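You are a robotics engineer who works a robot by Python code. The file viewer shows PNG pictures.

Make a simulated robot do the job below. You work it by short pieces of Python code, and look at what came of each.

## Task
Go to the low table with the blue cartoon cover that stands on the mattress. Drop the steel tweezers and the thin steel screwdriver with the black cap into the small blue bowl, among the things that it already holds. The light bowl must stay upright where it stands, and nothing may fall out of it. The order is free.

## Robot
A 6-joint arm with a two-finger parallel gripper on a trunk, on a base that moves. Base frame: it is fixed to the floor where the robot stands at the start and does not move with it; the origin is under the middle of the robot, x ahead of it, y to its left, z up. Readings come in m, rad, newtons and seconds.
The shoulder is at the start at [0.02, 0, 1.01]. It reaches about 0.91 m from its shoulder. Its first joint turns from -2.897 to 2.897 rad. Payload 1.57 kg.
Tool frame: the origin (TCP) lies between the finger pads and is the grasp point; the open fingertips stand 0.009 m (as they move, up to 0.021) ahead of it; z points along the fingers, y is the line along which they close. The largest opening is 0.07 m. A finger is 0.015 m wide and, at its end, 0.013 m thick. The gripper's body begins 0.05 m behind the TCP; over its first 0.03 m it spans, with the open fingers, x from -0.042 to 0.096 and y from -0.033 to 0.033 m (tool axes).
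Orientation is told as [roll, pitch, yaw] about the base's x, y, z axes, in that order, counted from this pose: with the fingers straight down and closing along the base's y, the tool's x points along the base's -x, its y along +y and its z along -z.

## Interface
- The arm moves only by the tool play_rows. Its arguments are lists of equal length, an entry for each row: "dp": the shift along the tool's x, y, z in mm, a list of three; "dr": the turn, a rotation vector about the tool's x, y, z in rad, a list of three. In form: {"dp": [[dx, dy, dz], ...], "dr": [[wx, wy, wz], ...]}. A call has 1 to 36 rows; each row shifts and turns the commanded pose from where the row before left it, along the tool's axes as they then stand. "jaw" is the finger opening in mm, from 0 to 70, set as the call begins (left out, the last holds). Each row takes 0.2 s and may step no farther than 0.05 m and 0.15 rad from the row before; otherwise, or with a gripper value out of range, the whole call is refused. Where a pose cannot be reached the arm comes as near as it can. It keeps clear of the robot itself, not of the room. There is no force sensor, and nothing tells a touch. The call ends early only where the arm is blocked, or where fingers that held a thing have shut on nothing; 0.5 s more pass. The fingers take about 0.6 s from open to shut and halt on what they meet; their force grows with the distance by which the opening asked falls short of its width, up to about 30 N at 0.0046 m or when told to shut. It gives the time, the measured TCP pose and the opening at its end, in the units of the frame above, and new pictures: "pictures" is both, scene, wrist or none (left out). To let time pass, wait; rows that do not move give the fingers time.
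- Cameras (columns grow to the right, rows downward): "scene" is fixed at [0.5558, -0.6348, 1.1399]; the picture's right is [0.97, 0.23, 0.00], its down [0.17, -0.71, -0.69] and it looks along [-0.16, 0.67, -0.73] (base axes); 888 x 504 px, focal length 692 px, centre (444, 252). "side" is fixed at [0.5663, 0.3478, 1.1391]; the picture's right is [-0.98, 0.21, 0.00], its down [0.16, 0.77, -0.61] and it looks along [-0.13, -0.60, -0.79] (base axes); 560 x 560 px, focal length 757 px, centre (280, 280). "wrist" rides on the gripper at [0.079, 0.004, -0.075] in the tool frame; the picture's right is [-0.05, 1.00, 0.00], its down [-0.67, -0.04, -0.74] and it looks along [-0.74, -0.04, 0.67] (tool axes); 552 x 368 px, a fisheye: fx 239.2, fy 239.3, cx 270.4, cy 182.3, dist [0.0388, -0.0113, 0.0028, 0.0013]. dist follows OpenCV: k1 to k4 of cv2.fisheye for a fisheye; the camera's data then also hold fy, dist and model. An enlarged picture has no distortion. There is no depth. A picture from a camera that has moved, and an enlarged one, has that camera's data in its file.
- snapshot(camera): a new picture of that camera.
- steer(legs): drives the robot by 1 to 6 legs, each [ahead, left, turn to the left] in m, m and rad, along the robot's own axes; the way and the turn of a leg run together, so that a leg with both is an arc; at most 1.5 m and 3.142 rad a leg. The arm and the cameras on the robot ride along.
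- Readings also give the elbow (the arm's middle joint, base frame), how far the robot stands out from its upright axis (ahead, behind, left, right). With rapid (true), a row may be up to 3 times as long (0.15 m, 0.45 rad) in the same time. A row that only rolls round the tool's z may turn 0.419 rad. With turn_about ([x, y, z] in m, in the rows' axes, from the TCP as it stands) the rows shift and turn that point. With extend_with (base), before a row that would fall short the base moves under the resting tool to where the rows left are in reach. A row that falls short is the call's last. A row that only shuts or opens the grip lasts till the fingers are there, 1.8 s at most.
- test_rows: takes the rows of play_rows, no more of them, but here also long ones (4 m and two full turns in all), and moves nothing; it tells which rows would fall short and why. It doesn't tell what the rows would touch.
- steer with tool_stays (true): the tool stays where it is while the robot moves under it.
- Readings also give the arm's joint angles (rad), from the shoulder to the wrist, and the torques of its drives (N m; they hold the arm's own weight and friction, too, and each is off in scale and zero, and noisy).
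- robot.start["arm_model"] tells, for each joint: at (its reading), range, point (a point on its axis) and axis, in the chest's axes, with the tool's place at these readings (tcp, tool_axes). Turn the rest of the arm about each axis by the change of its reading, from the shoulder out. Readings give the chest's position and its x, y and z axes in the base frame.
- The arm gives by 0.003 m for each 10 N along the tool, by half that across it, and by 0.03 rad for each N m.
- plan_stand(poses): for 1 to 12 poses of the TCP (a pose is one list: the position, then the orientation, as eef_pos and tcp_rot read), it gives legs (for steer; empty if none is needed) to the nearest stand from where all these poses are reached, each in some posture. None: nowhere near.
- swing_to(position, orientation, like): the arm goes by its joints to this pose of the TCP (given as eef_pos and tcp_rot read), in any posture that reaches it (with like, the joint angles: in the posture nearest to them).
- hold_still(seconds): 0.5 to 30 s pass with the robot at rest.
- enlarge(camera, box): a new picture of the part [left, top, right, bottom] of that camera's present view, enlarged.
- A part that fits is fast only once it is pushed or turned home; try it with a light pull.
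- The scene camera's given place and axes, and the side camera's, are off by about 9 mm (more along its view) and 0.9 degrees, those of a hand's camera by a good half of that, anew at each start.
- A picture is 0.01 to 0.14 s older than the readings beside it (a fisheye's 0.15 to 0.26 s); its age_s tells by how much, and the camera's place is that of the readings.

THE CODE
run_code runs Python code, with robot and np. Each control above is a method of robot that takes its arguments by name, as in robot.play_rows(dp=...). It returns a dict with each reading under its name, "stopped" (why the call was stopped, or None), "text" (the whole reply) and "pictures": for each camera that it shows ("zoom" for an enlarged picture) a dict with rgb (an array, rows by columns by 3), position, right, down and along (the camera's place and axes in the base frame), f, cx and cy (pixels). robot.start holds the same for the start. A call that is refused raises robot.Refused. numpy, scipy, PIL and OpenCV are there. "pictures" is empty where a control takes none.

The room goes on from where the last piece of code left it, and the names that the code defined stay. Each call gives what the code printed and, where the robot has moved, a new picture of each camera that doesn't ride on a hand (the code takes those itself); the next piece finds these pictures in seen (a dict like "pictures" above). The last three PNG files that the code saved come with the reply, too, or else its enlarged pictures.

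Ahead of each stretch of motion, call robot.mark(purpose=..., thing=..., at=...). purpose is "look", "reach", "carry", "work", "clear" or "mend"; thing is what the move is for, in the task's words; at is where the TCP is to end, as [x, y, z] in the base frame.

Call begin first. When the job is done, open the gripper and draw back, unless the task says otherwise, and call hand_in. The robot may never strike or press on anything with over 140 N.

Request:
begin()

```text
The code runs in /workdir/runs/start0.
time: 0.0
eef_pos: [0.2824, -0.3152, 0.6318]
tcp_rot: [0.001, -0.001, 0.0]
finger_gap: 0.0696
joint angles: [0.876, 0.998, 0.0, 2.011, 0.003, 0.134, -0.88]
joint torques: [0.37, -27.13, 0.29, -1.83, 0.01, 0.02, 0.08]
elbow: [0.228, -0.2514, 1.1734]
robot x, y, heading: [0.0004, -0.0002, 0.003]
stands out: [0.364, 0.37, 0.313, 0.372]
chest position: [0.001, -0.0027, 1.0097]
chest axes: [[1.0, 0.0, -0.001], [0.0, 1.0, 0.0009], [0.001, -0.0009, 1.0]]
at 0 s; pictures: scene, side
```

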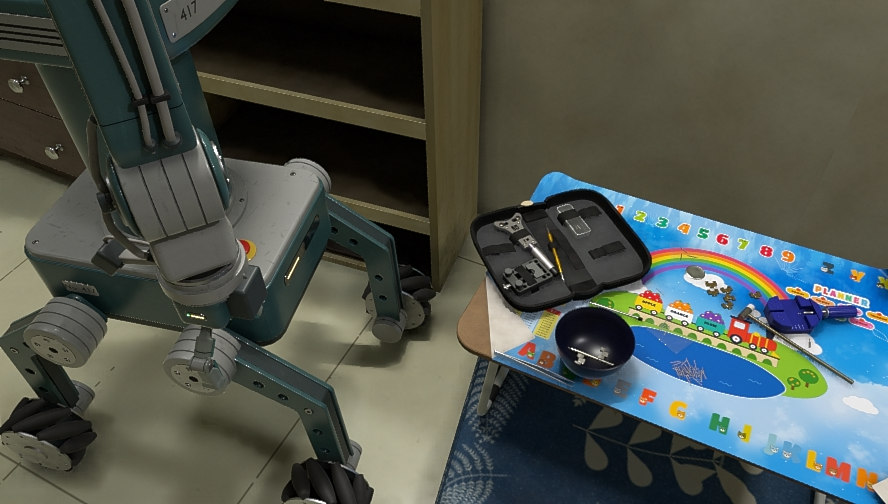

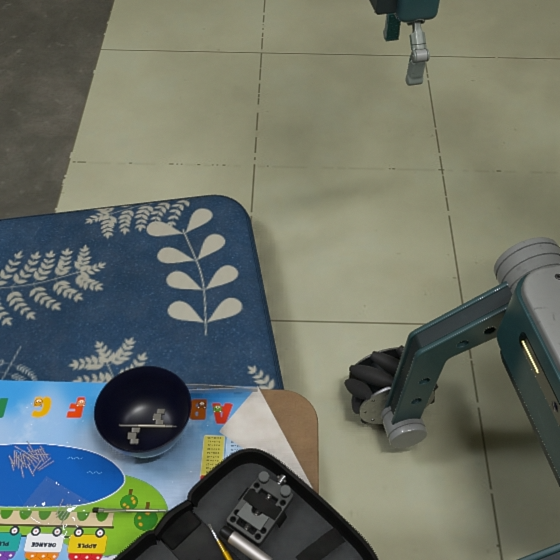

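```python
import numpy as np, json
from PIL import Image
print(robot.start.keys())
for k,v in robot.start.items():
    if k not in('pictures',): print(k, v)
for c,p in robot.start['pictures'].items():
    print(c,{k:v for k,v in p.items() if k!='rgb'})
z1=robot.enlarge(camera='scene',box=[460,260,720,410])
z2=robot.enlarge(camera='side',box=[60,340,280,560])
z3=robot.enlarge(camera='scene',box=[640,220,888,420])
```

```text
dict_keys(['stopped', 'text', 'time', 'eef_pos', 'tcp_rot', 'finger_gap', 'joint angles', 'joint torques', 'elbow', 'robot x, y, heading', 'stands out', 'chest position', 'chest axes', 'pictures', 'arm_model'])
stopped None
text time: 0.0
eef_pos: [0.2824, -0.3152, 0.6318]
tcp_rot: [0.001, -0.001, 0.0]
finger_gap: 0.0696
joint angles: [0.876, 0.998, 0.0, 2.011, 0.003, 0.134, -0.88]
joint torques: [0.37, -27.13, 0.29, -1.83, 0.01, 0.02, 0.08]
elbow: [0.228, -0.2514, 1.1734]
robot x, y, heading: [0.0004, -0.0002, 0.003]
stands out: [0.364, 0.37, 0.313, 0.372]
chest position: [0.001, -0.0027, 1.0097]
chest axes: [[1.0, 0.0, -0.001], [0.0, 1.0, 0.0009], [0.001, -0.0009, 1.0]]
time 0.0
eef_pos [0.2824, -0.3152, 0.6318]
tcp_rot [0.001, -0.001, 0.0]
finger_gap 0.0696
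joint angles [0.876, 0.998, 0.0, 2.011, 0.003, 0.134, -0.88]
joint torques [0.37, -27.13, 0.29, -1.83, 0.01, 0.02, 0.08]
elbow [0.228, -0.2514, 1.1734]
robot x, y, heading [0.0004, -0.0002, 0.003]
stands out [0.364, 0.37, 0.313, 0.372]
chest position [0.001, -0.0027, 1.0097]
chest axes [[1.0, 0.0, -0.001], [0.0, 1.0, 0.0009], [0.001, -0.0009, 1.0]]
arm_model {'at': [0.87703, 0.9978, 0.0, 2.00975, 0.00262, 0.13387, -0.87965], 'range': [[-2.86234, 2.86234], [-1.46608, 2.05949], [0.0, 0.0], [0.03491, 2.56563], [-2.86234, 2.86234], [-2.00713, 2.00713], [-3.00197, 3.00197]], 'point': [[0.0192, 0.0008, -0.1664], [0.019, 0.0009, 0.0011], [0.0773, -0.0692, 0.0602], [0.2266, -0.2487, 0.166], [0.2606, -0.2895, 0.0576], [0.2816, -0.3147, -0.1835], [0.2817, -0.3148, -0.2535]], 'axis': [[0.001, -0.0009, -1.0], [0.7688, 0.6395, 0.0002], [0.0, 0.0, 0.0], [0.7688, 0.6395, 0.0002], [0.0864, -0.1036, -0.9909], [0.7705, 0.6375, 0.0005], [0.0013, -0.0007, -1.0]], 'slides': [False, False, False, False, False, False, False], 'tcp': [0.2819, -0.3149, -0.3746], 'tool_axes': [[-1.0, 0.0, -0.0013], [0.0, 1.0, -0.0007], [0.0013, -0.0007, -1.0]]}
scene {'position': array([ 0.5558, -0.6348,  1.1399]), 'right': array([0.9729, 0.2313, 0.    ]), 'down': array([ 0.1681, -0.7074, -0.6866]), 'along': array([-0.1588,  0.668 , -0.7271]), 'f': 692.4, 'cx': 444.0, 'cy': 252.0, 'age_s': 0.034}
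wrist {'position': array([ 0.2042, -0.3123,  0.7085]), 'right': array([0.0543, 0.9985, 0.0022]), 'down': array([ 0.6663, -0.0378,  0.7447]), 'along': array([ 0.7437, -0.0389, -0.6674]), 'f': 239.2, 'cx': 270.4, 'cy': 182.3, 'fy': 239.3, 'dist': array([ 0.0388, -0.0113,  0.0028,  0.0013]), 'model': 'fisheye', 'age_s': 0.213}
side {'position': array([0.5663, 0.3478, 1.1391]), 'right': array([-0.9784,  0.2069,  0.    ]), 'down': array([ 0.1637,  0.7744, -0.6111]), 'along': array([-0.1264, -0.5979, -0.7916]), 'f': 757.0, 'cx': 280.0, 'cy': 280.0, 'age_s': 0.028}
at 0 s; pictures: 002_zoom.png, 003_zoom.png, 004_zoom.png
```

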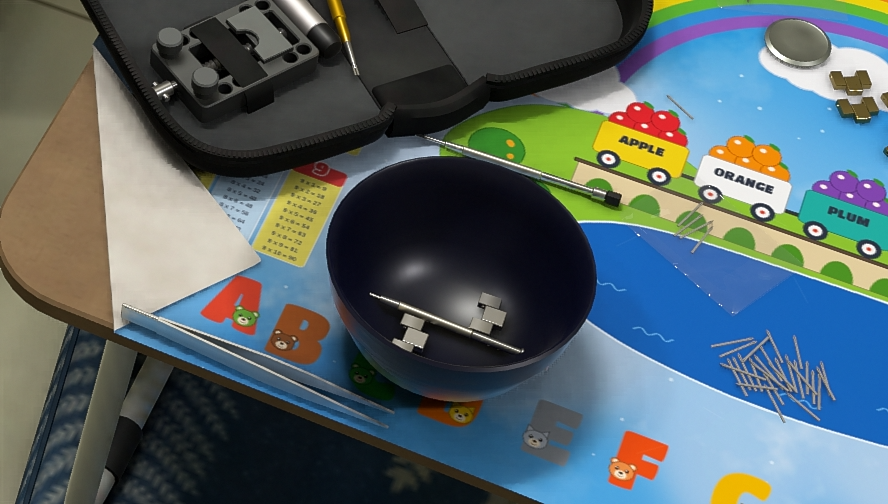

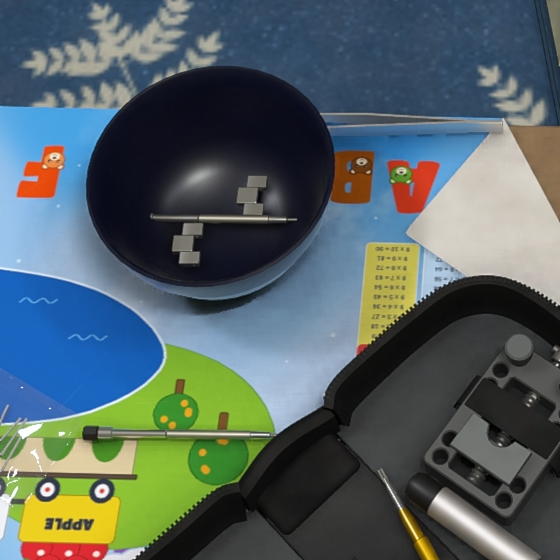

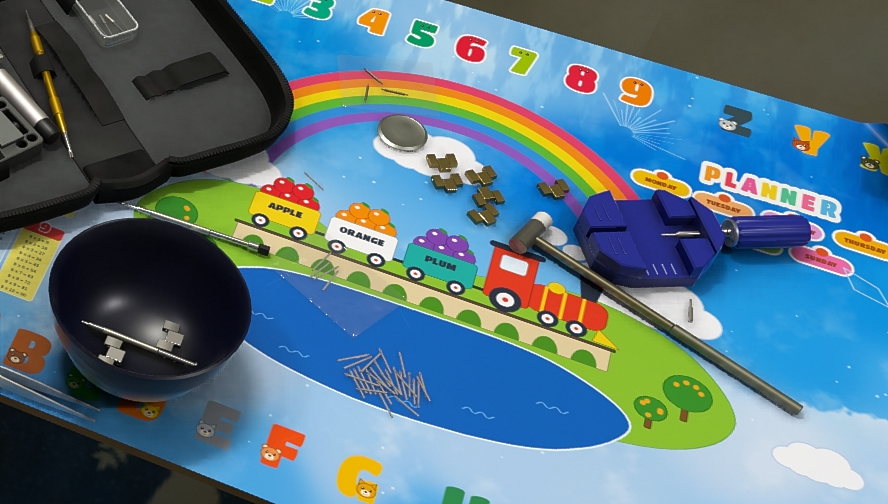

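```python
def info(z):
    p=z['pictures']['zoom']; print({k:v for k,v in p.items() if k!='rgb'}, p['rgb'].shape); return p
a=info(robot.enlarge(camera='scene',box=[480,325,600,393]))
b=info(robot.enlarge(camera='side',box=[170,340,270,440]))
c=info(robot.enlarge(camera='scene',box=[545,285,665,353]))
for z in (z1,z2,z3): info(z)
```

```text
{'position': array([ 0.5558, -0.6348,  1.1399]), 'right': array([0.9729, 0.2313, 0.    ]), 'down': array([ 0.1681, -0.7074, -0.6866]), 'along': array([-0.1588,  0.668 , -0.7271]), 'f': 5123.5, 'cx': -266.4, 'cy': -539.8, 'age_s': 0.034} (504, 888, 3)
{'position': array([0.5663, 0.3478, 1.1391]), 'right': array([-0.9784,  0.2069,  0.    ]), 'down': array([ 0.1637,  0.7744, -0.6111]), 'along': array([-0.1264, -0.5979, -0.7916]), 'f': 4238.9, 'cx': 616.0, 'cy': -336.0, 'age_s': 0.028} (560, 560, 3)
{'position': array([ 0.5558, -0.6348,  1.1399]), 'right': array([0.9729, 0.2313, 0.    ]), 'down': array([ 0.1681, -0.7074, -0.6866]), 'along': array([-0.1588,  0.668 , -0.7271]), 'f': 5123.5, 'cx': -747.4, 'cy': -243.8, 'age_s': 0.034} (504, 888, 3)
{'position': array([ 0.5558, -0.6348,  1.1399]), 'right': array([0.9729, 0.2313, 0.    ]), 'down': array([ 0.1681, -0.7074, -0.6866]), 'along': array([-0.1588,  0.668 , -0.7271]), 'f': 2326.3, 'cx': -46.6, 'cy': -26.9, 'age_s': 0.034} (504, 888, 3)
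{'position': array([0.5663, 0.3478, 1.1391]), 'right': array([-0.9784,  0.2069,  0.    ]), 'down': array([ 0.1637,  0.7744, -0.6111]), 'along': array([-0.1264, -0.5979, -0.7916]), 'f': 1926.8, 'cx': 560.0, 'cy': -152.7, 'age_s': 0.028} (560, 560, 3)
{'position': array([ 0.5558, -0.6348,  1.1399]), 'right': array([0.9729, 0.2313, 0.    ]), 'down': array([ 0.1681, -0.7074, -0.6866]), 'along': array([-0.1588,  0.668 , -0.7271]), 'f': 1744.8, 'cx': -230.9, 'cy': 80.6, 'age_s': 0.034} (504, 888, 3)
at 0 s; pictures: 005_zoom.png, 006_zoom.png, 007_zoom.png
```

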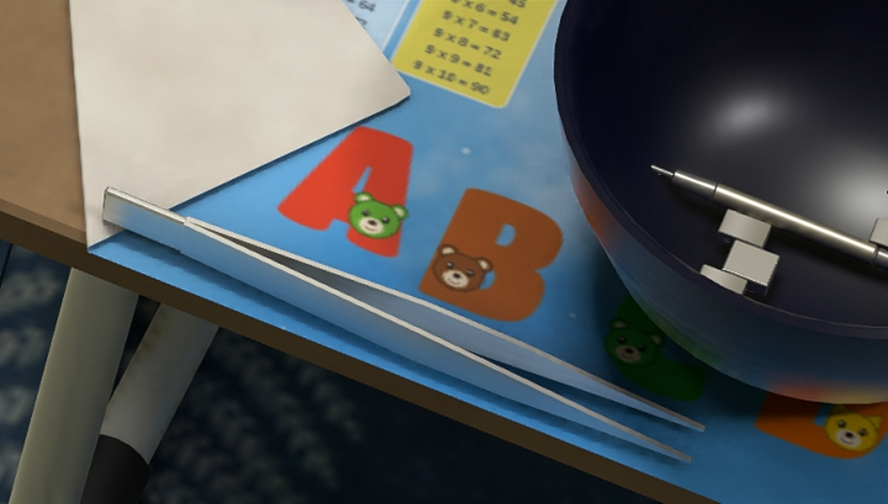

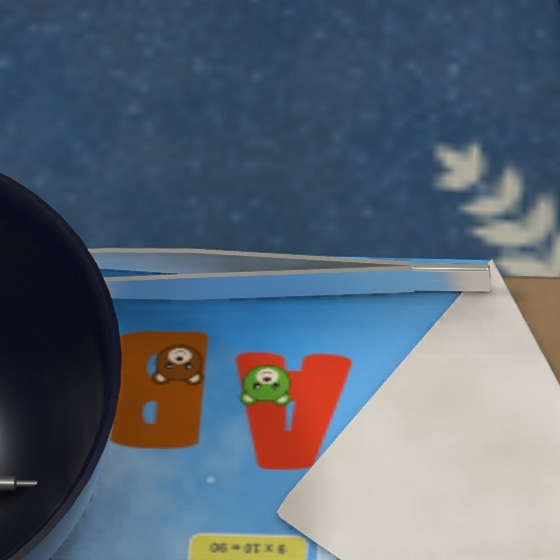

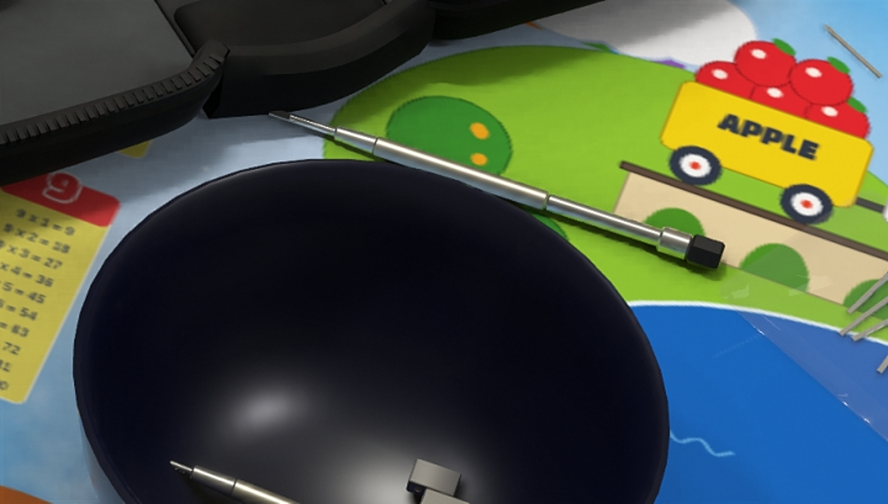

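```python
def ray(p,u,v):
    d=p['along']+p['right']*(u-p['cx'])/p['f']+p['down']*(v-p['cy'])/p.get('fy',p['f'])
    return np.array(p['position']),d/np.linalg.norm(d)
def tri(*obs):
    A=np.zeros((3,3));B=np.zeros(3);rs=[]
    for p,u,v in obs:
        o,d=ray(p,u,v);M=np.eye(3)-np.outer(d,d);A+=M;B+=M@o;rs.append((o,M))
    x=np.linalg.solve(A,B)
    return x,[M@(x-o) for o,M in rs]
def onz(p,u,v,z):
    o,d=ray(p,u,v);return o+d*(z-o[2])/d[2]
def proj(p,x):
    r=np.array(x)-p['position'];zz=r@p['along']
    return np.array([p['cx']+p['f']*(r@p['right'])/zz,p['cy']+p.get('fy',p['f'])*(r@p['down'])/zz]).T
Z1,Z2,Z3=[z['pictures']['zoom'] for z in (z1,z2,z3)]
np.set_printoptions(precision=4,suppress=True)
F={'cap':((c,721,254),(Z2,82,433)),'sdtip':((c,269,113),(Z2,274,435)),'twback':((a,107,188),(b,490,266)),
'papertip':((a,410,94),(b,279,513)),'Abear':((a,376,217),(b,266,385)),'Bbear':((a,462,270),(b,179,363)),'dot':((a,466,151),(b,210,480)),
'papercorner':((a,89,250),(b,493,260)),'pintip':((a,652,167),(b,37,483)),'w1':((c,695,165),(Z2,102,490)),'w2':((c,808,203),(Z2,49,490)),
'pinend':((Z1,523,351),(Z2,151,216)),'Fbear':((Z1,624,470),(Z2,52,158)),'yeltip':((Z1,357,74),(Z2,379,468))}
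for k,o in F.items():
    x,r=tri(*o);print(k,x,r[0]*1000)
Image.fromarray(robot.start['pictures']['wrist']['rgb']).resize((1104,736)).save('w0.png')
```

```text
cap [0.694  0.0187 0.3612] [ 4.3322 -0.0064  0.7389]
sdtip [0.6116 0.0352 0.3595] [9.4959 0.0834 0.6341]
twback [ 0.4985 -0.0869  0.3665] [ 2.6776 -0.0141 -0.2179]
papertip [ 0.5497 -0.0454  0.3566] [ 3.0863 -0.0136 -0.0466]
Abear [ 0.5476 -0.0746  0.3564] [ 3.15   -0.0135 -0.0552]
Bbear [ 0.5645 -0.0829  0.3571] [ 3.0396 -0.0137  0.0125]
dot [ 0.5619 -0.0557  0.3562] [ 3.3379 -0.013   0.0024]
papercorner [ 0.4968 -0.094   0.3562] [ 2.5464 -0.0141 -0.2097]
pintip [ 0.5959 -0.0577  0.3649] [ 3.4962 -0.0123  0.1558]
w1 [0.6885 0.0428 0.3576] [ 3.9645 -0.009   0.6438]
w2 [0.7099 0.0384 0.3575] [ 3.6337 -0.0104  0.6892]
pinend [ 0.6582 -0.0719  0.3661] [ 3.8575 -0.0101  0.4836]
Fbear [ 0.7005 -0.1135  0.3601] [ 3.9294 -0.009   0.7026]
yeltip [0.5771 0.0595 0.3643] [ 3.5429 -0.0122  0.0699]
at 0 s; pictures: w0.png
```

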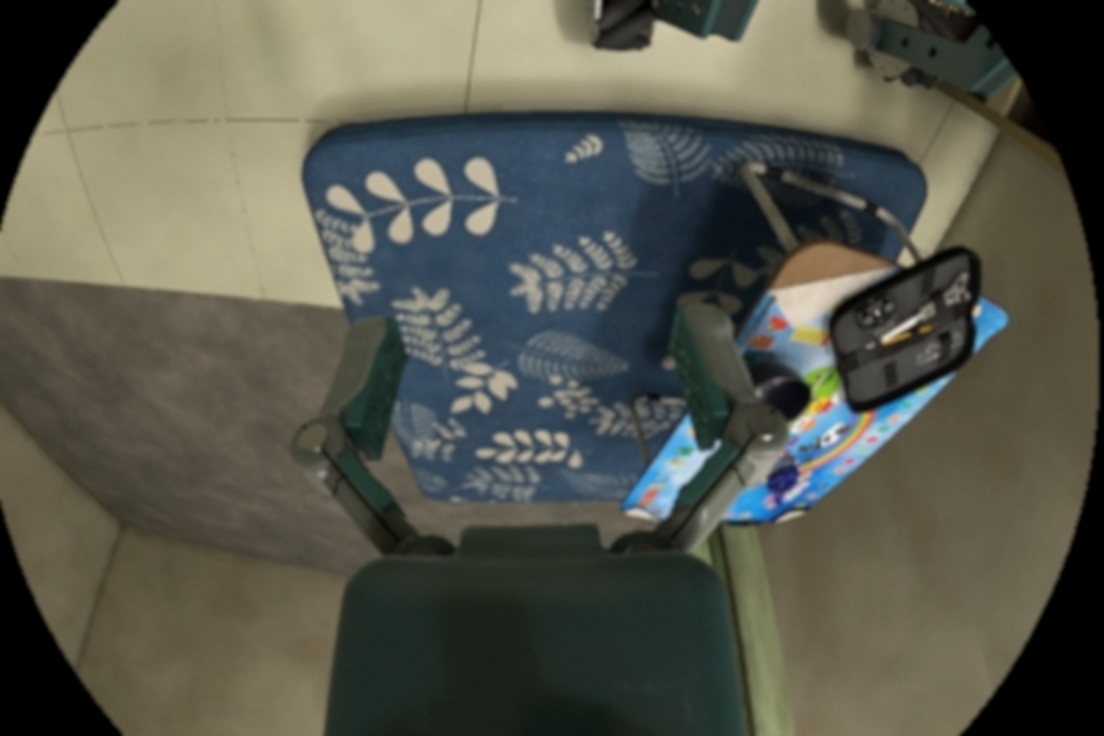

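```python
S0=robot.start['pictures']['scene'];D0=robot.start['pictures']['side'];W0=robot.start['pictures']['wrist']
d=info(robot.enlarge(camera='side',box=[180,180,480,480]))
e=info(robot.enlarge(camera='scene',box=[260,250,708,504]))
g=info(robot.enlarge(camera='wrist',box=[130,0,520,260]))
for poses in ([[0.53,-0.095,0.36,0,0,-0.2]],[[0.66,0.025,0.36,0,0,-0.2]],[[0.66,0.025,0.36,0,-0.3,-0.2]],[[0.625,-0.06,0.42,0,0,-0.2]]):
    r=robot.plan_stand(poses=poses);print(r['text'])
```

```text
{'position': array([0.5663, 0.3478, 1.1391]), 'right': array([-0.9784,  0.2069,  0.    ]), 'down': array([ 0.1637,  0.7744, -0.6111]), 'along': array([-0.1264, -0.5979, -0.7916]), 'f': 1413.0, 'cx': 186.7, 'cy': 186.7, 'age_s': 0.028} (560, 560, 3)
{'position': array([ 0.5558, -0.6348,  1.1399]), 'right': array([0.9729, 0.2313, 0.    ]), 'down': array([ 0.1681, -0.7074, -0.6866]), 'along': array([-0.1588,  0.668 , -0.7271]), 'f': 1372.4, 'cx': 364.7, 'cy': 4.5, 'age_s': 0.034} (504, 888, 3)
{'position': array([ 0.2042, -0.3123,  0.7085]), 'right': array([0.0543, 0.9985, 0.0022]), 'down': array([ 0.6663, -0.0378,  0.7447]), 'along': array([ 0.7437, -0.0389, -0.6674]), 'f': 185.7, 'cx': 153.6, 'cy': 398.1, 'age_s': 0.213} (552, 552, 3)
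legs: [[0.075, -0.075, 0.0]]
legs: None
legs: None
legs: [[0.075, 0.0, 0.0]]
at 0 s; pictures: scene, side, 008_zoom.png, 009_zoom.png, 010_zoom.png
```

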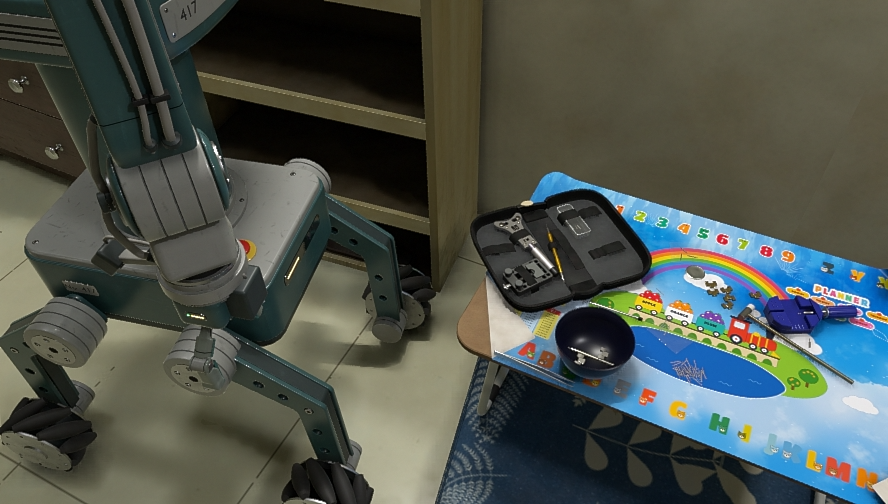

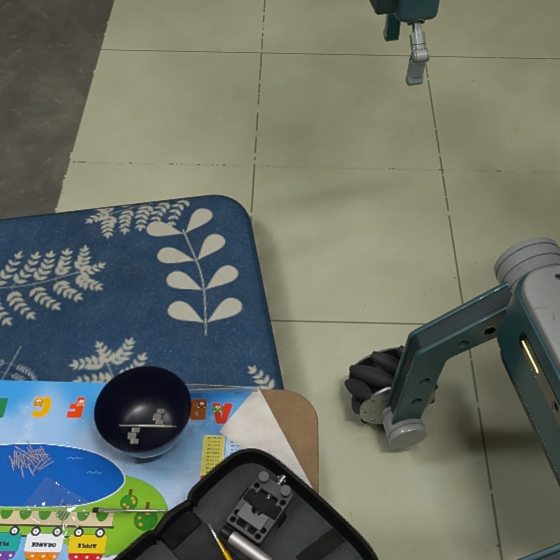

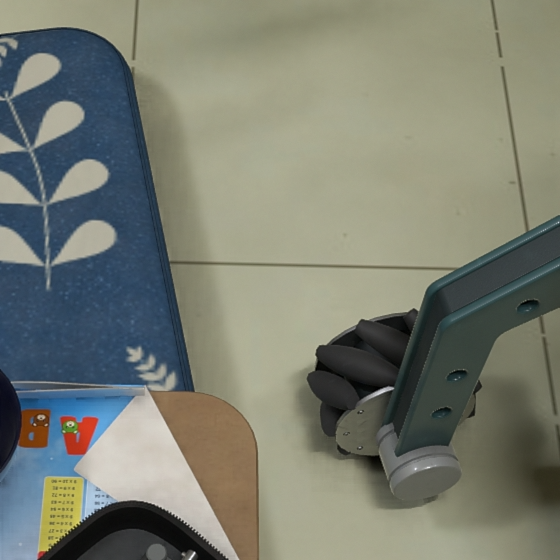

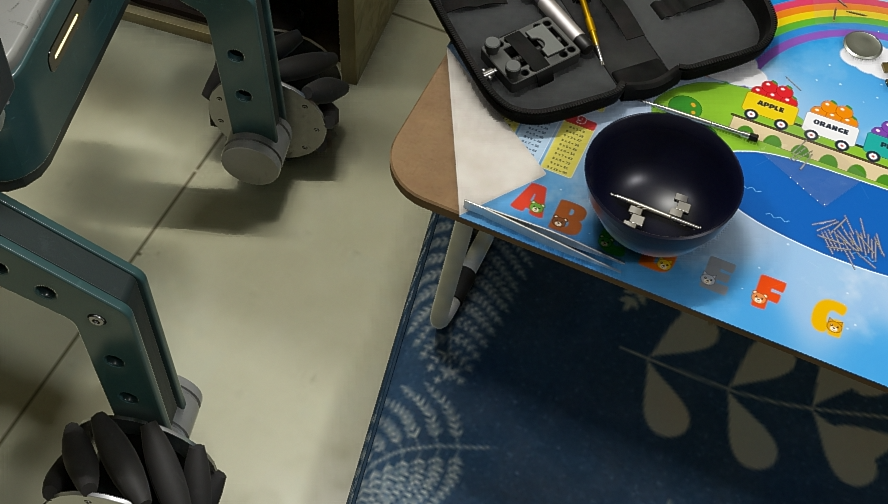

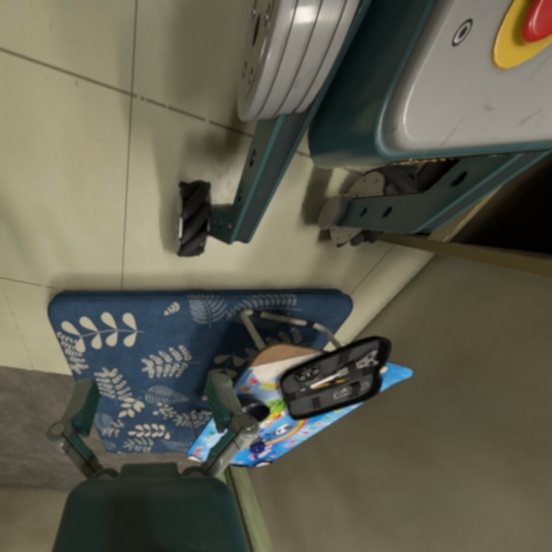

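```python
for z in (0.0,0.04,0.08):
    print(z,'side',onz(d,194,390,z),onz(d,135,85,z),'scene',onz(e,432,215,z),onz(e,346,502,z),'wrist',onz(g,70,289,z),onz(g,200,289,z),onz(g,335,289,z))
print('table corner', onz(d,258,450,0.357),onz(d,257,555,0.357),onz(e,390,160,0.357),onz(e,447,50,0.357))
print('shelf corner',onz(e,352,85,0),onz(e,395,15,0), onz(e,130,20,0))
print('wheel front',onz(d,307,380,0.076),onz(e,349,88,0.076))
# bowl rim
rimS=[(327,250),(335,212),(360,180),(400,161),(440,156),(490,164),(540,189),(580,230),(597,275),(590,312),(560,349),(520,366),(480,368),(430,360),(380,335),(342,295)]
rimD=[(86,185),(95,142),(125,102),(170,75),(225,66),(275,77),(315,110),(334,160),(328,205),(300,248),(255,277),(200,286),(150,276),(110,248),(91,215)]
from scipy.optimize import least_squares
def fitc(P):
    A=np.c_[2*P[:,:2],np.ones(len(P))];s=np.linalg.lstsq(A,(P[:,:2]**2).sum(1),rcond=None)[0];r=np.sqrt(s[2]+s[0]**2+s[1]**2)
    return s[:2],r,np.std(np.linalg.norm(P[:,:2]-s[:2],axis=1))
for z in (0.39,0.40,0.405,0.41,0.42):
    print(z,fitc(np.array([onz(Z1,*q,z) for q in rimS])),fitc(np.array([onz(Z2,*q,z) for q in rimD])))
print('tweezers',onz(a,107,188,0.3665),onz(a,104,220,0.357),onz(a,704,430,0.359),onz(a,690,461,0.359))
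print('sd',onz(c,269,113,0.359),onz(c,721,254,0.361))
```

```text
0.0 side [ 0.4266 -0.2809  0.    ] [ 0.4103 -0.6596  0.    ] scene [0.439  0.1469 0.    ] [ 0.426  -0.1578  0.    ] wrist [ 0.4142 -0.611  -0.    ] [ 0.4389 -0.1629  0.    ] [0.4646 0.3036 0.    ]
0.04 side [ 0.4315 -0.2588  0.04  ] [ 0.4158 -0.6243  0.04  ] scene [0.4431 0.1195 0.04  ] [ 0.4306 -0.1745  0.04  ] wrist [ 0.4023 -0.5941  0.04  ] [ 0.4256 -0.1714  0.04  ] [0.4499 0.2689 0.04  ]
0.08 side [ 0.4364 -0.2367  0.08  ] [ 0.4213 -0.5889  0.08  ] scene [0.4472 0.092  0.08  ] [ 0.4351 -0.1913  0.08  ] wrist [ 0.3905 -0.5773  0.08  ] [ 0.4124 -0.1798  0.08  ] [0.4352 0.2341 0.08  ]
table corner [ 0.4408 -0.035   0.357 ] [0.4574 0.0305 0.357 ] [ 0.4373 -0.0589  0.357 ] [0.4567 0.0526 0.357 ]
shelf corner [0.3212 0.2927 0.    ] [0.3441 0.4045 0.    ] [0.0543 0.3276 0.    ]
wheel front [ 0.3388 -0.2284  0.076 ] [0.3348 0.2263 0.076 ]
0.39 (array([ 0.6243, -0.051 ]), np.float64(0.05236863737653386), np.float64(0.0006634290905266505)) (array([ 0.6319, -0.075 ]), np.float64(0.05376871423601023), np.float64(0.0007622283278069562))
0.4 (array([ 0.6234, -0.0588]), np.float64(0.05167029576596587), np.float64(0.0006545821897328593)) (array([ 0.631 , -0.0694]), np.float64(0.05305093671316288), np.float64(0.0007520530731305924))
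0.405 (array([ 0.6229, -0.0627]), np.float64(0.05132112496068025), np.float64(0.000650158739335959)) (array([ 0.6306, -0.0666]), np.float64(0.05269204795174673), np.float64(0.0007469654457923893))
0.41 (array([ 0.6224, -0.0666]), np.float64(0.050971954155390777), np.float64(0.0006457352889390564)) (array([ 0.6302, -0.0637]), np.float64(0.052333159190327126), np.float64(0.0007418778184542163))
0.42 (array([ 0.6215, -0.0744]), np.float64(0.050273612544832716), np.float64(0.000636888388145262)) (array([ 0.6293, -0.0581]), np.float64(0.05161538166748775), np.float64(0.0007317025637778366))
tweezers [ 0.4958 -0.0867  0.3665] [ 0.4958 -0.0872  0.357 ] [ 0.608  -0.1082  0.359 ] [ 0.6063 -0.1152  0.359 ]
sd [0.6021 0.035  0.359 ] [0.6896 0.0183 0.361 ]
at 0 s; pictures: none, as the robot has not moved
```

```python
from scipy.spatial.transform import Rotation as Rot, Slerp
R0=np.diag([-1.,1,-1])
def Rof(rpy): return Rot.from_euler('xyz',rpy).as_matrix()@R0
def rpyof(R): return Rot.from_matrix(R@R0.T).as_euler('xyz')
AM=robot.start['arm_model']
def fk(q):
    T=np.eye(4);pts=[]
    for i in range(7):
        ax=np.array(AM['axis'][i]);p=np.array(AM['point'][i])
        pts.append((T@np.r_[p,1])[:3])
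        if np.linalg.norm(ax)<.5: continue
        Rr=Rot.from_rotvec(ax/np.linalg.norm(ax)*(q[i]-AM['at'][i])).as_matrix()
        M=np.eye(4);M[:3,:3]=Rr;M[:3,3]=p-Rr@p;T=T@M
    return (T@np.r_[AM['tcp'],1])[:3],T[:3,:3]@np.array(AM['tool_axes']).T,pts
def ik(p,R,chest,q0=None):
    idx=[0,1,3,4,5,6]
    q0=np.array([0,1.6,0,1.0,0,0.5,0]) if q0 is None else np.array(q0)
    def f(x):
        q=np.zeros(7);q[idx]=x;pp,RR,_=fk(q)
        return np.r_[pp+chest-p,0.2*Rot.from_matrix(RR@R.T).as_rotvec()]
    s=least_squares(f,q0[idx]);q=np.zeros(7);q[idx]=s.x
    return q,np.linalg.norm(s.fun)
st=robot.start
def rows_between(p0,Ra,p1,Rb):
    return (Ra.T@(np.array(p1)-p0)*1000).tolist(),Rot.from_matrix(Ra.T@Rb).as_rotvec().tolist()
for bx in (0.07,):
  for nm,p,rpy in (('tw',[0.54,-0.096,0.378],[0,0,-0.22]),('sd0',[0.66,0.025,0.378],[0,0,-0.19]),('sd1',[0.658,0.025,0.378],[0,-0.1,-0.19]),('sd2',[0.656,0.025,0.378],[0,-0.2,-0.19]),('sd3',[0.654,0.025,0.378],[0,-0.3,-0.19]),('rel',[0.633,-0.066,0.405],[0,-0.52,-0.22]),('rel2',[0.626,-0.066,0.42],[0,-0.2,-0.22])):
    q,er=ik(np.array(p),Rof(rpy),np.array([0.001+bx,-0.0027,1.0097]))
    dp,dr=rows_between(np.array(st['eef_pos']),Rof(st['tcp_rot']),np.array(p)-[bx,0,0],Rof(rpy))
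    print(nm,q,round(er,4),robot.test_rows(dp=[dp],dr=[dr])['text'])
h1=info(robot.enlarge(camera='side',box=[360,0,460,100]))
h2=info(robot.enlarge(camera='scene',box=[70,230,310,400]))
h3=info(robot.enlarge(camera='side',box=[80,460,180,560]))
print(proj(h1,st['eef_pos']),proj(h2,st['eef_pos']))
```

```text
tw [0.2057 1.7422 0.     1.1981 0.0033 0.2023 0.011 ] 0.0 every row is in reach
sd0 [-0.0477  2.043   0.      0.3774  0.0014  0.722   0.2366] 0.0 every row is in reach
sd1 [-0.056   1.9227  0.      0.6575 -0.0521  0.4657  0.2915] 0.0 every row is in reach
sd2 [-0.0649  1.8705  0.      0.806  -0.1811  0.2765  0.4246] 0.0 every row is in reach
sd3 [-0.0743  1.843   0.      0.9099 -0.6572  0.1252  0.9067] 0.0 would fall short: row 1 (row 1: joint 6 at its end (1 is at the shoulder); short by 0.284 m and 0.192 rad; another posture of the arm reaches the last pose; with extend_with the robot looks for a place from which the rows are in reach)
rel [ 0.0955  1.7299  0.      1.235   0.1819 -0.3442 -0.0629] 0.0 would fall short: row 1 (row 1: joint 6 at its end (1 is at the shoulder); short by 0.292 m and 0.384 rad; another posture of the arm reaches the last pose; with extend_with the robot looks for a place from which the rows are in reach)
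rel2 [ 0.111   1.6731  0.      1.1591 -0.1853  0.1134  0.2911] 0.0 would fall short: row 1 (row 1: the arm can't take that pose from this posture; short by 0.102 m and 0.07 rad; another posture of the arm reaches the last pose; with extend_with the robot looks for a place from which the rows are in reach)
{'position': array([0.5663, 0.3478, 1.1391]), 'right': array([-0.9784,  0.2069,  0.    ]), 'down': array([ 0.1637,  0.7744, -0.6111]), 'along': array([-0.1264, -0.5979, -0.7916]), 'f': 4238.9, 'cx': -448.0, 'cy': 1568.0, 'age_s': 0.028} (560, 560, 3)
{'position': array([ 0.5558, -0.6348,  1.1399]), 'right': array([0.9729, 0.2313, 0.    ]), 'down': array([ 0.1681, -0.7074, -0.6866]), 'along': array([-0.1588,  0.668 , -0.7271]), 'f': 2052.7, 'cx': 1197.0, 'cy': 65.2, 'age_s': 0.034} (504, 888, 3)
{'position': array([0.5663, 0.3478, 1.1391]), 'right': array([-0.9784,  0.2069,  0.    ]), 'down': array([ 0.1637,  0.7744, -0.6111]), 'along': array([-0.1264, -0.5979, -0.7916]), 'f': 4238.9, 'cx': 1120.0, 'cy': -1008.0, 'age_s': 0.028} (560, 560, 3)
[266.6905 297.7066] [567.5471 316.9514]
at 0 s; pictures: scene, side, 023_zoom.png, 024_zoom.png, 025_zoom.png
```

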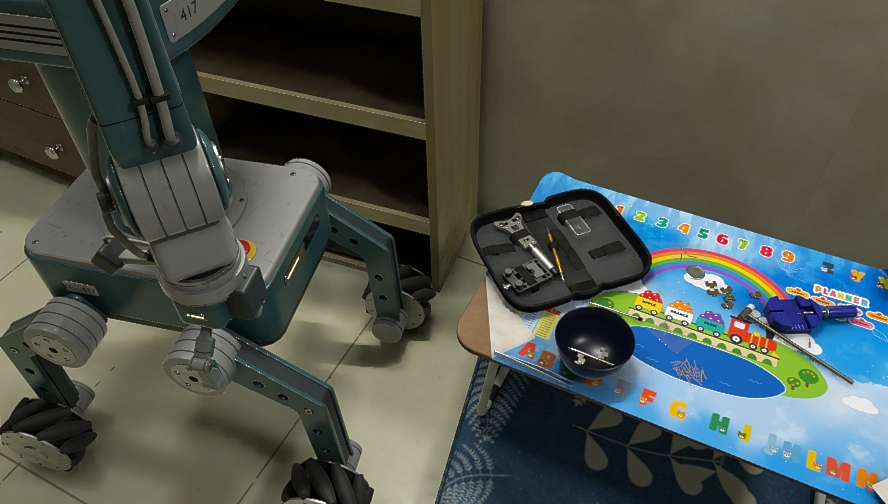

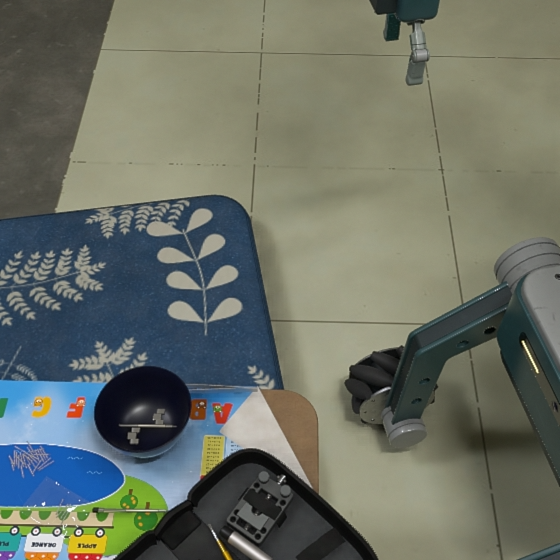

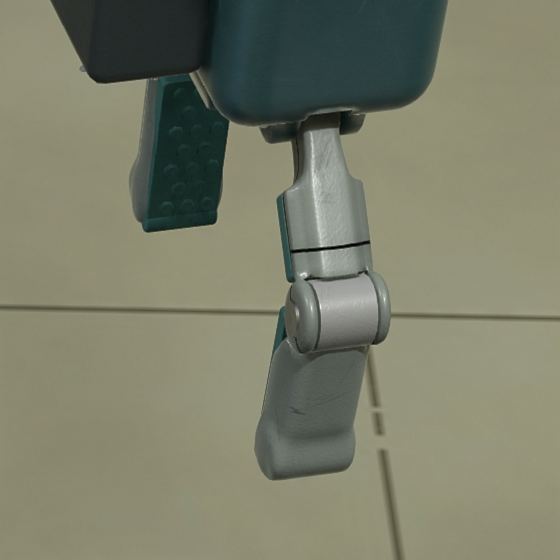

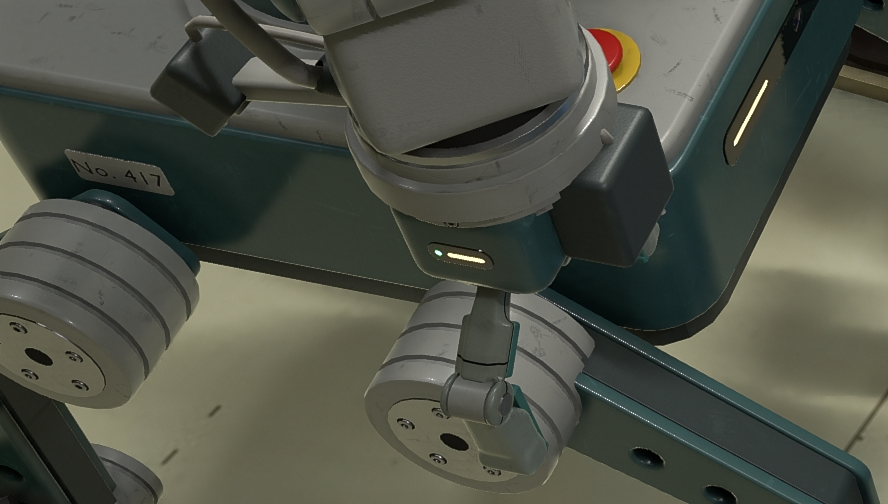

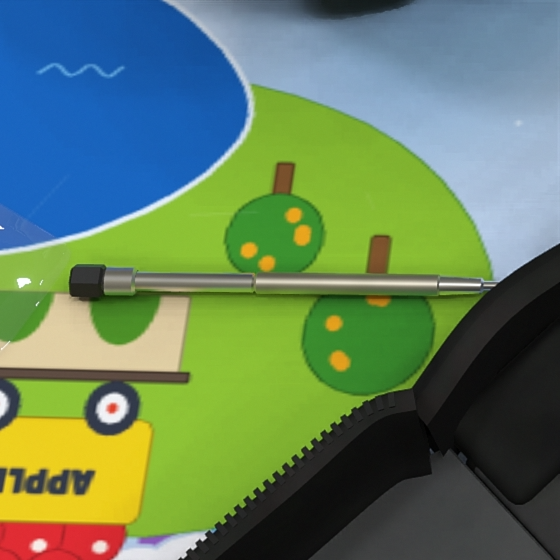

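```python
robot.mark(purpose='reach',thing='low table with the steel tweezers',at=[0.357,-0.325,0.632])
st=robot.steer(legs=[[0.075,-0.01,0.0]])
print(st['text'])
for cn,p in st['pictures'].items(): print(cn,{k:v for k,v in p.items() if k!='rgb'})
```

```text
time: 1.2
eef_pos: [0.3566, -0.3251, 0.6325]
tcp_rot: [0.001, 0.001, 0.0]
finger_gap: 0.0696
joint angles: [0.878, 0.997, 0.0, 2.011, 0.0, 0.134, -0.876]
joint torques: [-0.12, -26.57, 0.37, -2.06, 0.09, 0.01, 0.05]
elbow: [0.3032, -0.2619, 1.1761]
robot x, y, heading: [0.0751, -0.012, -0.001]
stands out: [0.365, 0.356, 0.316, 0.373]
chest position: [0.0751, -0.0114, 1.0101]
chest axes: [[1.0, 0.0001, -0.001], [-0.0001, 1.0, 0.0011], [0.001, -0.0011, 1.0]]
scene {'position': array([ 0.5558, -0.6348,  1.1399]), 'right': array([0.9729, 0.2313, 0.    ]), 'down': array([ 0.1681, -0.7074, -0.6866]), 'along': array([-0.1588,  0.668 , -0.7271]), 'f': 692.4, 'cx': 444.0, 'cy': 252.0, 'age_s': 0.025}
at 1 s; pictures: scene, side
```

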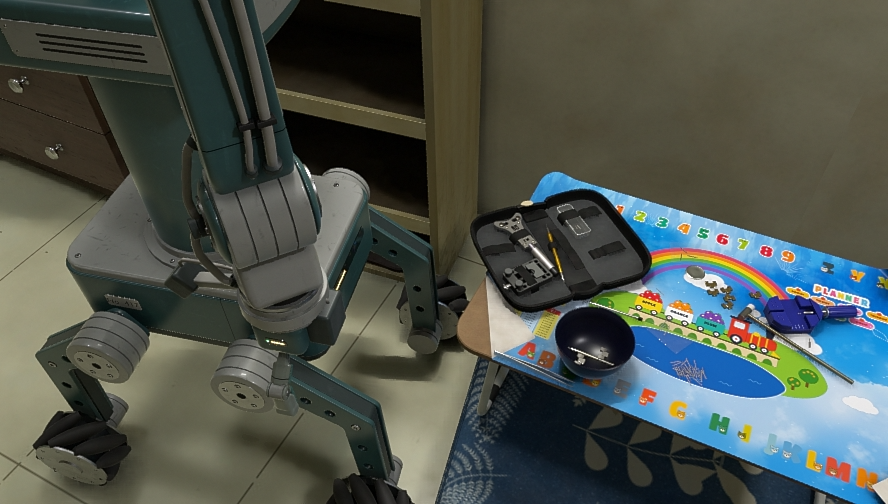

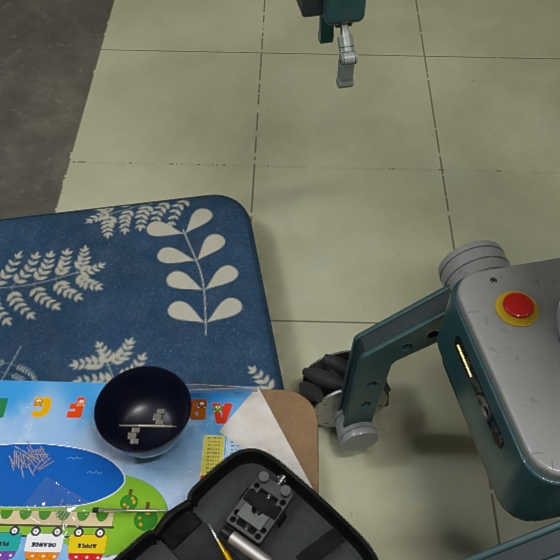

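```python
from scipy.interpolate import CubicSpline
def cur(): return np.array(st['eef_pos']),Rof(st['tcp_rot'])
def mkrows(poses):
    dp=[];dr=[]
    for (pa,Ra),(pb,Rb) in zip(poses[:-1],poses[1:]):
        x,y=rows_between(pa,Ra,pb,Rb);dp.append(x);dr.append(y)
    return dp,dr
def ease(t): return t*t*(3-2*t)
def bez(P,s):
    P=[np.array(p,float) for p in P]
    while len(P)>1: P=[(1-s)*u+s*v for u,v in zip(P[:-1],P[1:])]
    return P[0]
def path(ctrl,R1,n,rot=(0,1),start=None):
    p0,Ra=cur() if start is None else start
    sl=Slerp([0,1],Rot.from_matrix([Ra,R1]));out=[]
    for i in range(n+1):
        s=ease(i/n);u=np.clip((s-rot[0])/(rot[1]-rot[0]),0,1)
        out.append((bez([p0]+list(ctrl),s),sl(u).as_matrix()))
    return out
def joints(poses):
    q=np.array(st['joint angles'])
    for p,R in poses:
        q,er=ik(p,R,np.array(st['chest position']),q);print(p,q,round(er,4))
def play(poses,**kw):
    global st
    dp,dr=mkrows(poses);t=robot.test_rows(dp=dp,dr=dr)['text']
    if 'every row is in reach' not in t: print('NOT PLAYED',t);return
    st=robot.play_rows(dp=dp,dr=dr,**kw);print(st['text'],st['stopped'])
def zoom(cam,X,w):
    P={'scene':S0,'side':D0}[cam];u,v=proj(P,X);H,W=P['rgb'].shape[:2];h=w*H/W
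    l=int(np.clip(u-w/2,0,W-w));t=int(np.clip(v-h/2,0,H-h))
    return robot.enlarge(camera=cam,box=[l,t,int(l+w),int(t+h)])['pictures']['zoom']
cal1=(dict(st),zoom('side',st['eef_pos'],94),zoom('scene',st['eef_pos'],148))
TW=np.array([0.543,-0.097,0.425])
P=path([[0.47,-0.20,0.60],[0.543,-0.097,0.53],TW],Rof([0,0,-0.22]),14,rot=(0,0.9))
joints(P)
robot.mark(purpose='reach',thing='steel tweezers',at=[0.543,-0.097,0.379])
play(P,jaw=22)
k1=zoom('scene',[0.55,-0.097,0.39],170);k2=zoom('side',[0.55,-0.097,0.39],120)
w1=robot.snapshot(camera='wrist')['pictures']['wrist']
k3=robot.enlarge(camera='wrist',box=[180,70,360,250])['pictures']['zoom']
```

```text
[ 0.3566 -0.3251  0.6325] [ 0.8756  1.0056  0.      2.0075 -0.0025  0.1312 -0.8731] 0.0
[ 0.3615 -0.3196  0.6311] [ 0.8578  1.0089  0.      2.0084 -0.0022  0.1268 -0.8521] 0.0
[ 0.3751 -0.3045  0.6268] [ 0.8083  1.0194  0.      2.0087 -0.0011  0.116  -0.7936] 0.0
[ 0.395  -0.2818  0.6194] [ 0.7339  1.0387  0.      2.0022  0.0007  0.1031 -0.7058] 0.0
[ 0.419  -0.2539  0.6088] [ 0.6431  1.0684  0.      1.9826  0.0032  0.0928 -0.5979] 0.0
[ 0.4447 -0.2233  0.5946] [ 0.5457  1.1095  0.      1.9457  0.0057  0.0885 -0.4801] 0.0
[ 0.4697 -0.1926  0.5769] [ 0.4514  1.1616  0.      1.8904  0.0073  0.0914 -0.3624] 0.0
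[ 0.4923 -0.1641  0.5559] [ 0.3681  1.2232  0.      1.8196  0.0076  0.1005 -0.2535] 0.0
[ 0.5111 -0.1399  0.5326] [ 0.3008  1.2915  0.      1.7384  0.0071  0.1132 -0.1596] 0.0
[ 0.5252 -0.1213  0.5078] [ 0.2512  1.3631  0.      1.653   0.0062  0.1268 -0.0842] 0.0
[ 0.5346 -0.1085  0.4833] [ 0.2185  1.4337  0.      1.5698  0.0054  0.1393 -0.0279] 0.0
[ 0.54   -0.1012  0.4607] [0.2001 1.4982 0.     1.4947 0.0046 0.1497 0.0108] 0.0
[ 0.5423 -0.0979  0.4421] [0.1921 1.5514 0.     1.4336 0.0044 0.1576 0.0236] 0.0
[ 0.543  -0.0971  0.4296] [0.19   1.5874 0.     1.3925 0.0042 0.1627 0.0258] 0.0
[ 0.543 -0.097  0.425] [0.1898 1.6005 0.     1.3775 0.0042 0.1645 0.026 ] 0.0
time: 5.0
eef_pos: [0.5428, -0.0974, 0.4262]
tcp_rot: [0.006, 0.001, -0.22]
finger_gap: 0.0216
joint angles: [0.194, 1.585, 0.0, 1.396, 0.033, 0.159, -0.007]
joint torques: [0.36, -29.67, 0.64, -2.0, 0.02, 0.13, 0.13]
elbow: [0.448, -0.0818, 0.9663]
joints allow a turn about the tool's z of: [2.967, -2.967]
robot x, y, heading: [0.0752, -0.0122, -0.001]
stands out: [0.518, 0.356, 0.316, 0.321]
chest position: [0.0766, -0.01, 1.0087]
chest axes: [[1.0, 0.0, -0.0016], [0.0, 1.0, -0.0002], [0.0016, 0.0002, 1.0]] None
at 5 s; pictures: scene, side, 033_zoom.png, 034_zoom.png, 036_zoom.png
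```

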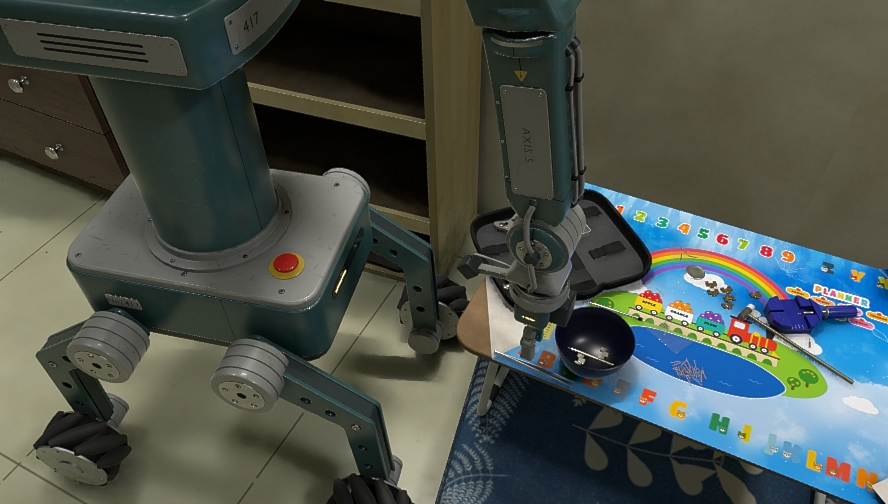

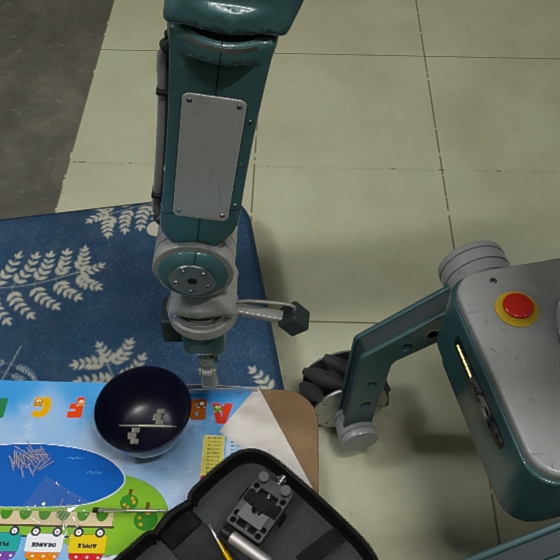

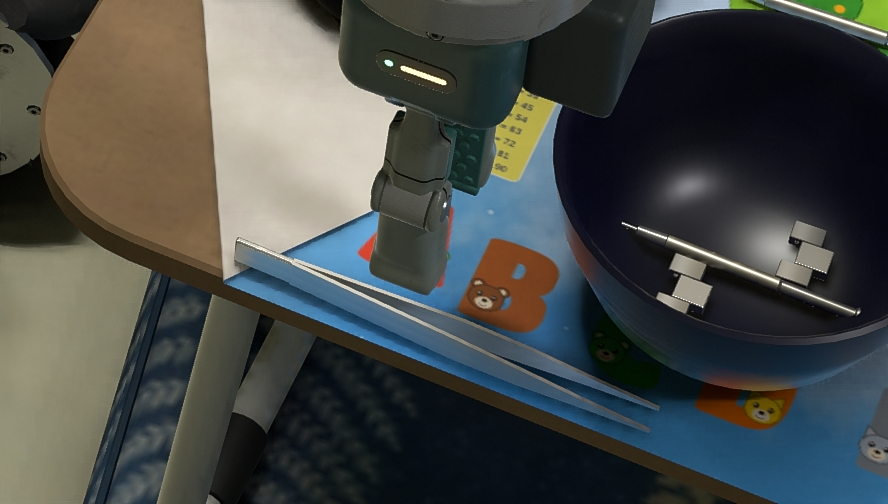

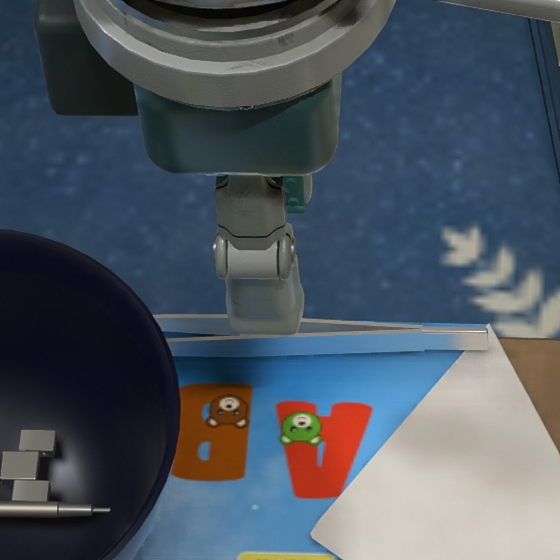

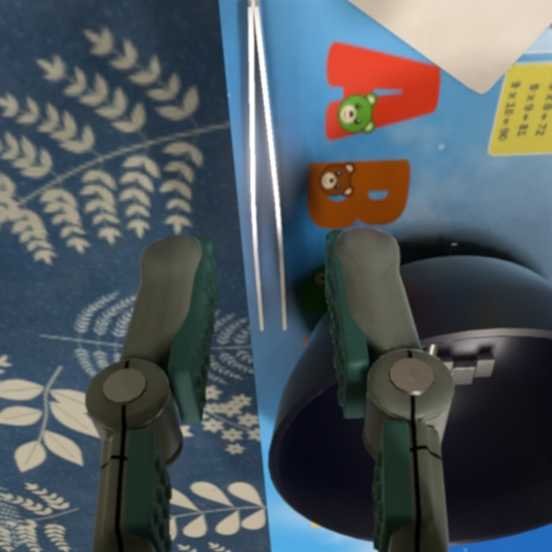

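```python
st_h1=dict(st)
p,R=cur()
m1=zoom('scene',p+R@[0,0,0.01],100);m2=zoom('side',p+R@[0,0,0.01],64)
import cv2
def save(pic,name,pts=(),sc=1):
    im=cv2.resize(pic['rgb'],None,fx=sc,fy=sc,interpolation=cv2.INTER_CUBIC).copy()
    for X in pts:
        u,v=proj(pic,X)*sc;cv2.circle(im,(int(round(u)),int(round(v))),2,(255,0,0),-1)
    Image.fromarray(im).save(name)
pts=[p+R@[x,y,0.02] for x in(-.0075,.0075) for y in (-.0238,-.0108,.0108,.0238)]
save(m1,'m1.png',pts);save(m2,'m2.png',pts);save(k3,'m3.png',pts+[tri(*F[k])[0] for k in ('papertip','Abear','Bbear','dot')],2)
```

```text
at 5 s; pictures: m1.png, m2.png, m3.png
```

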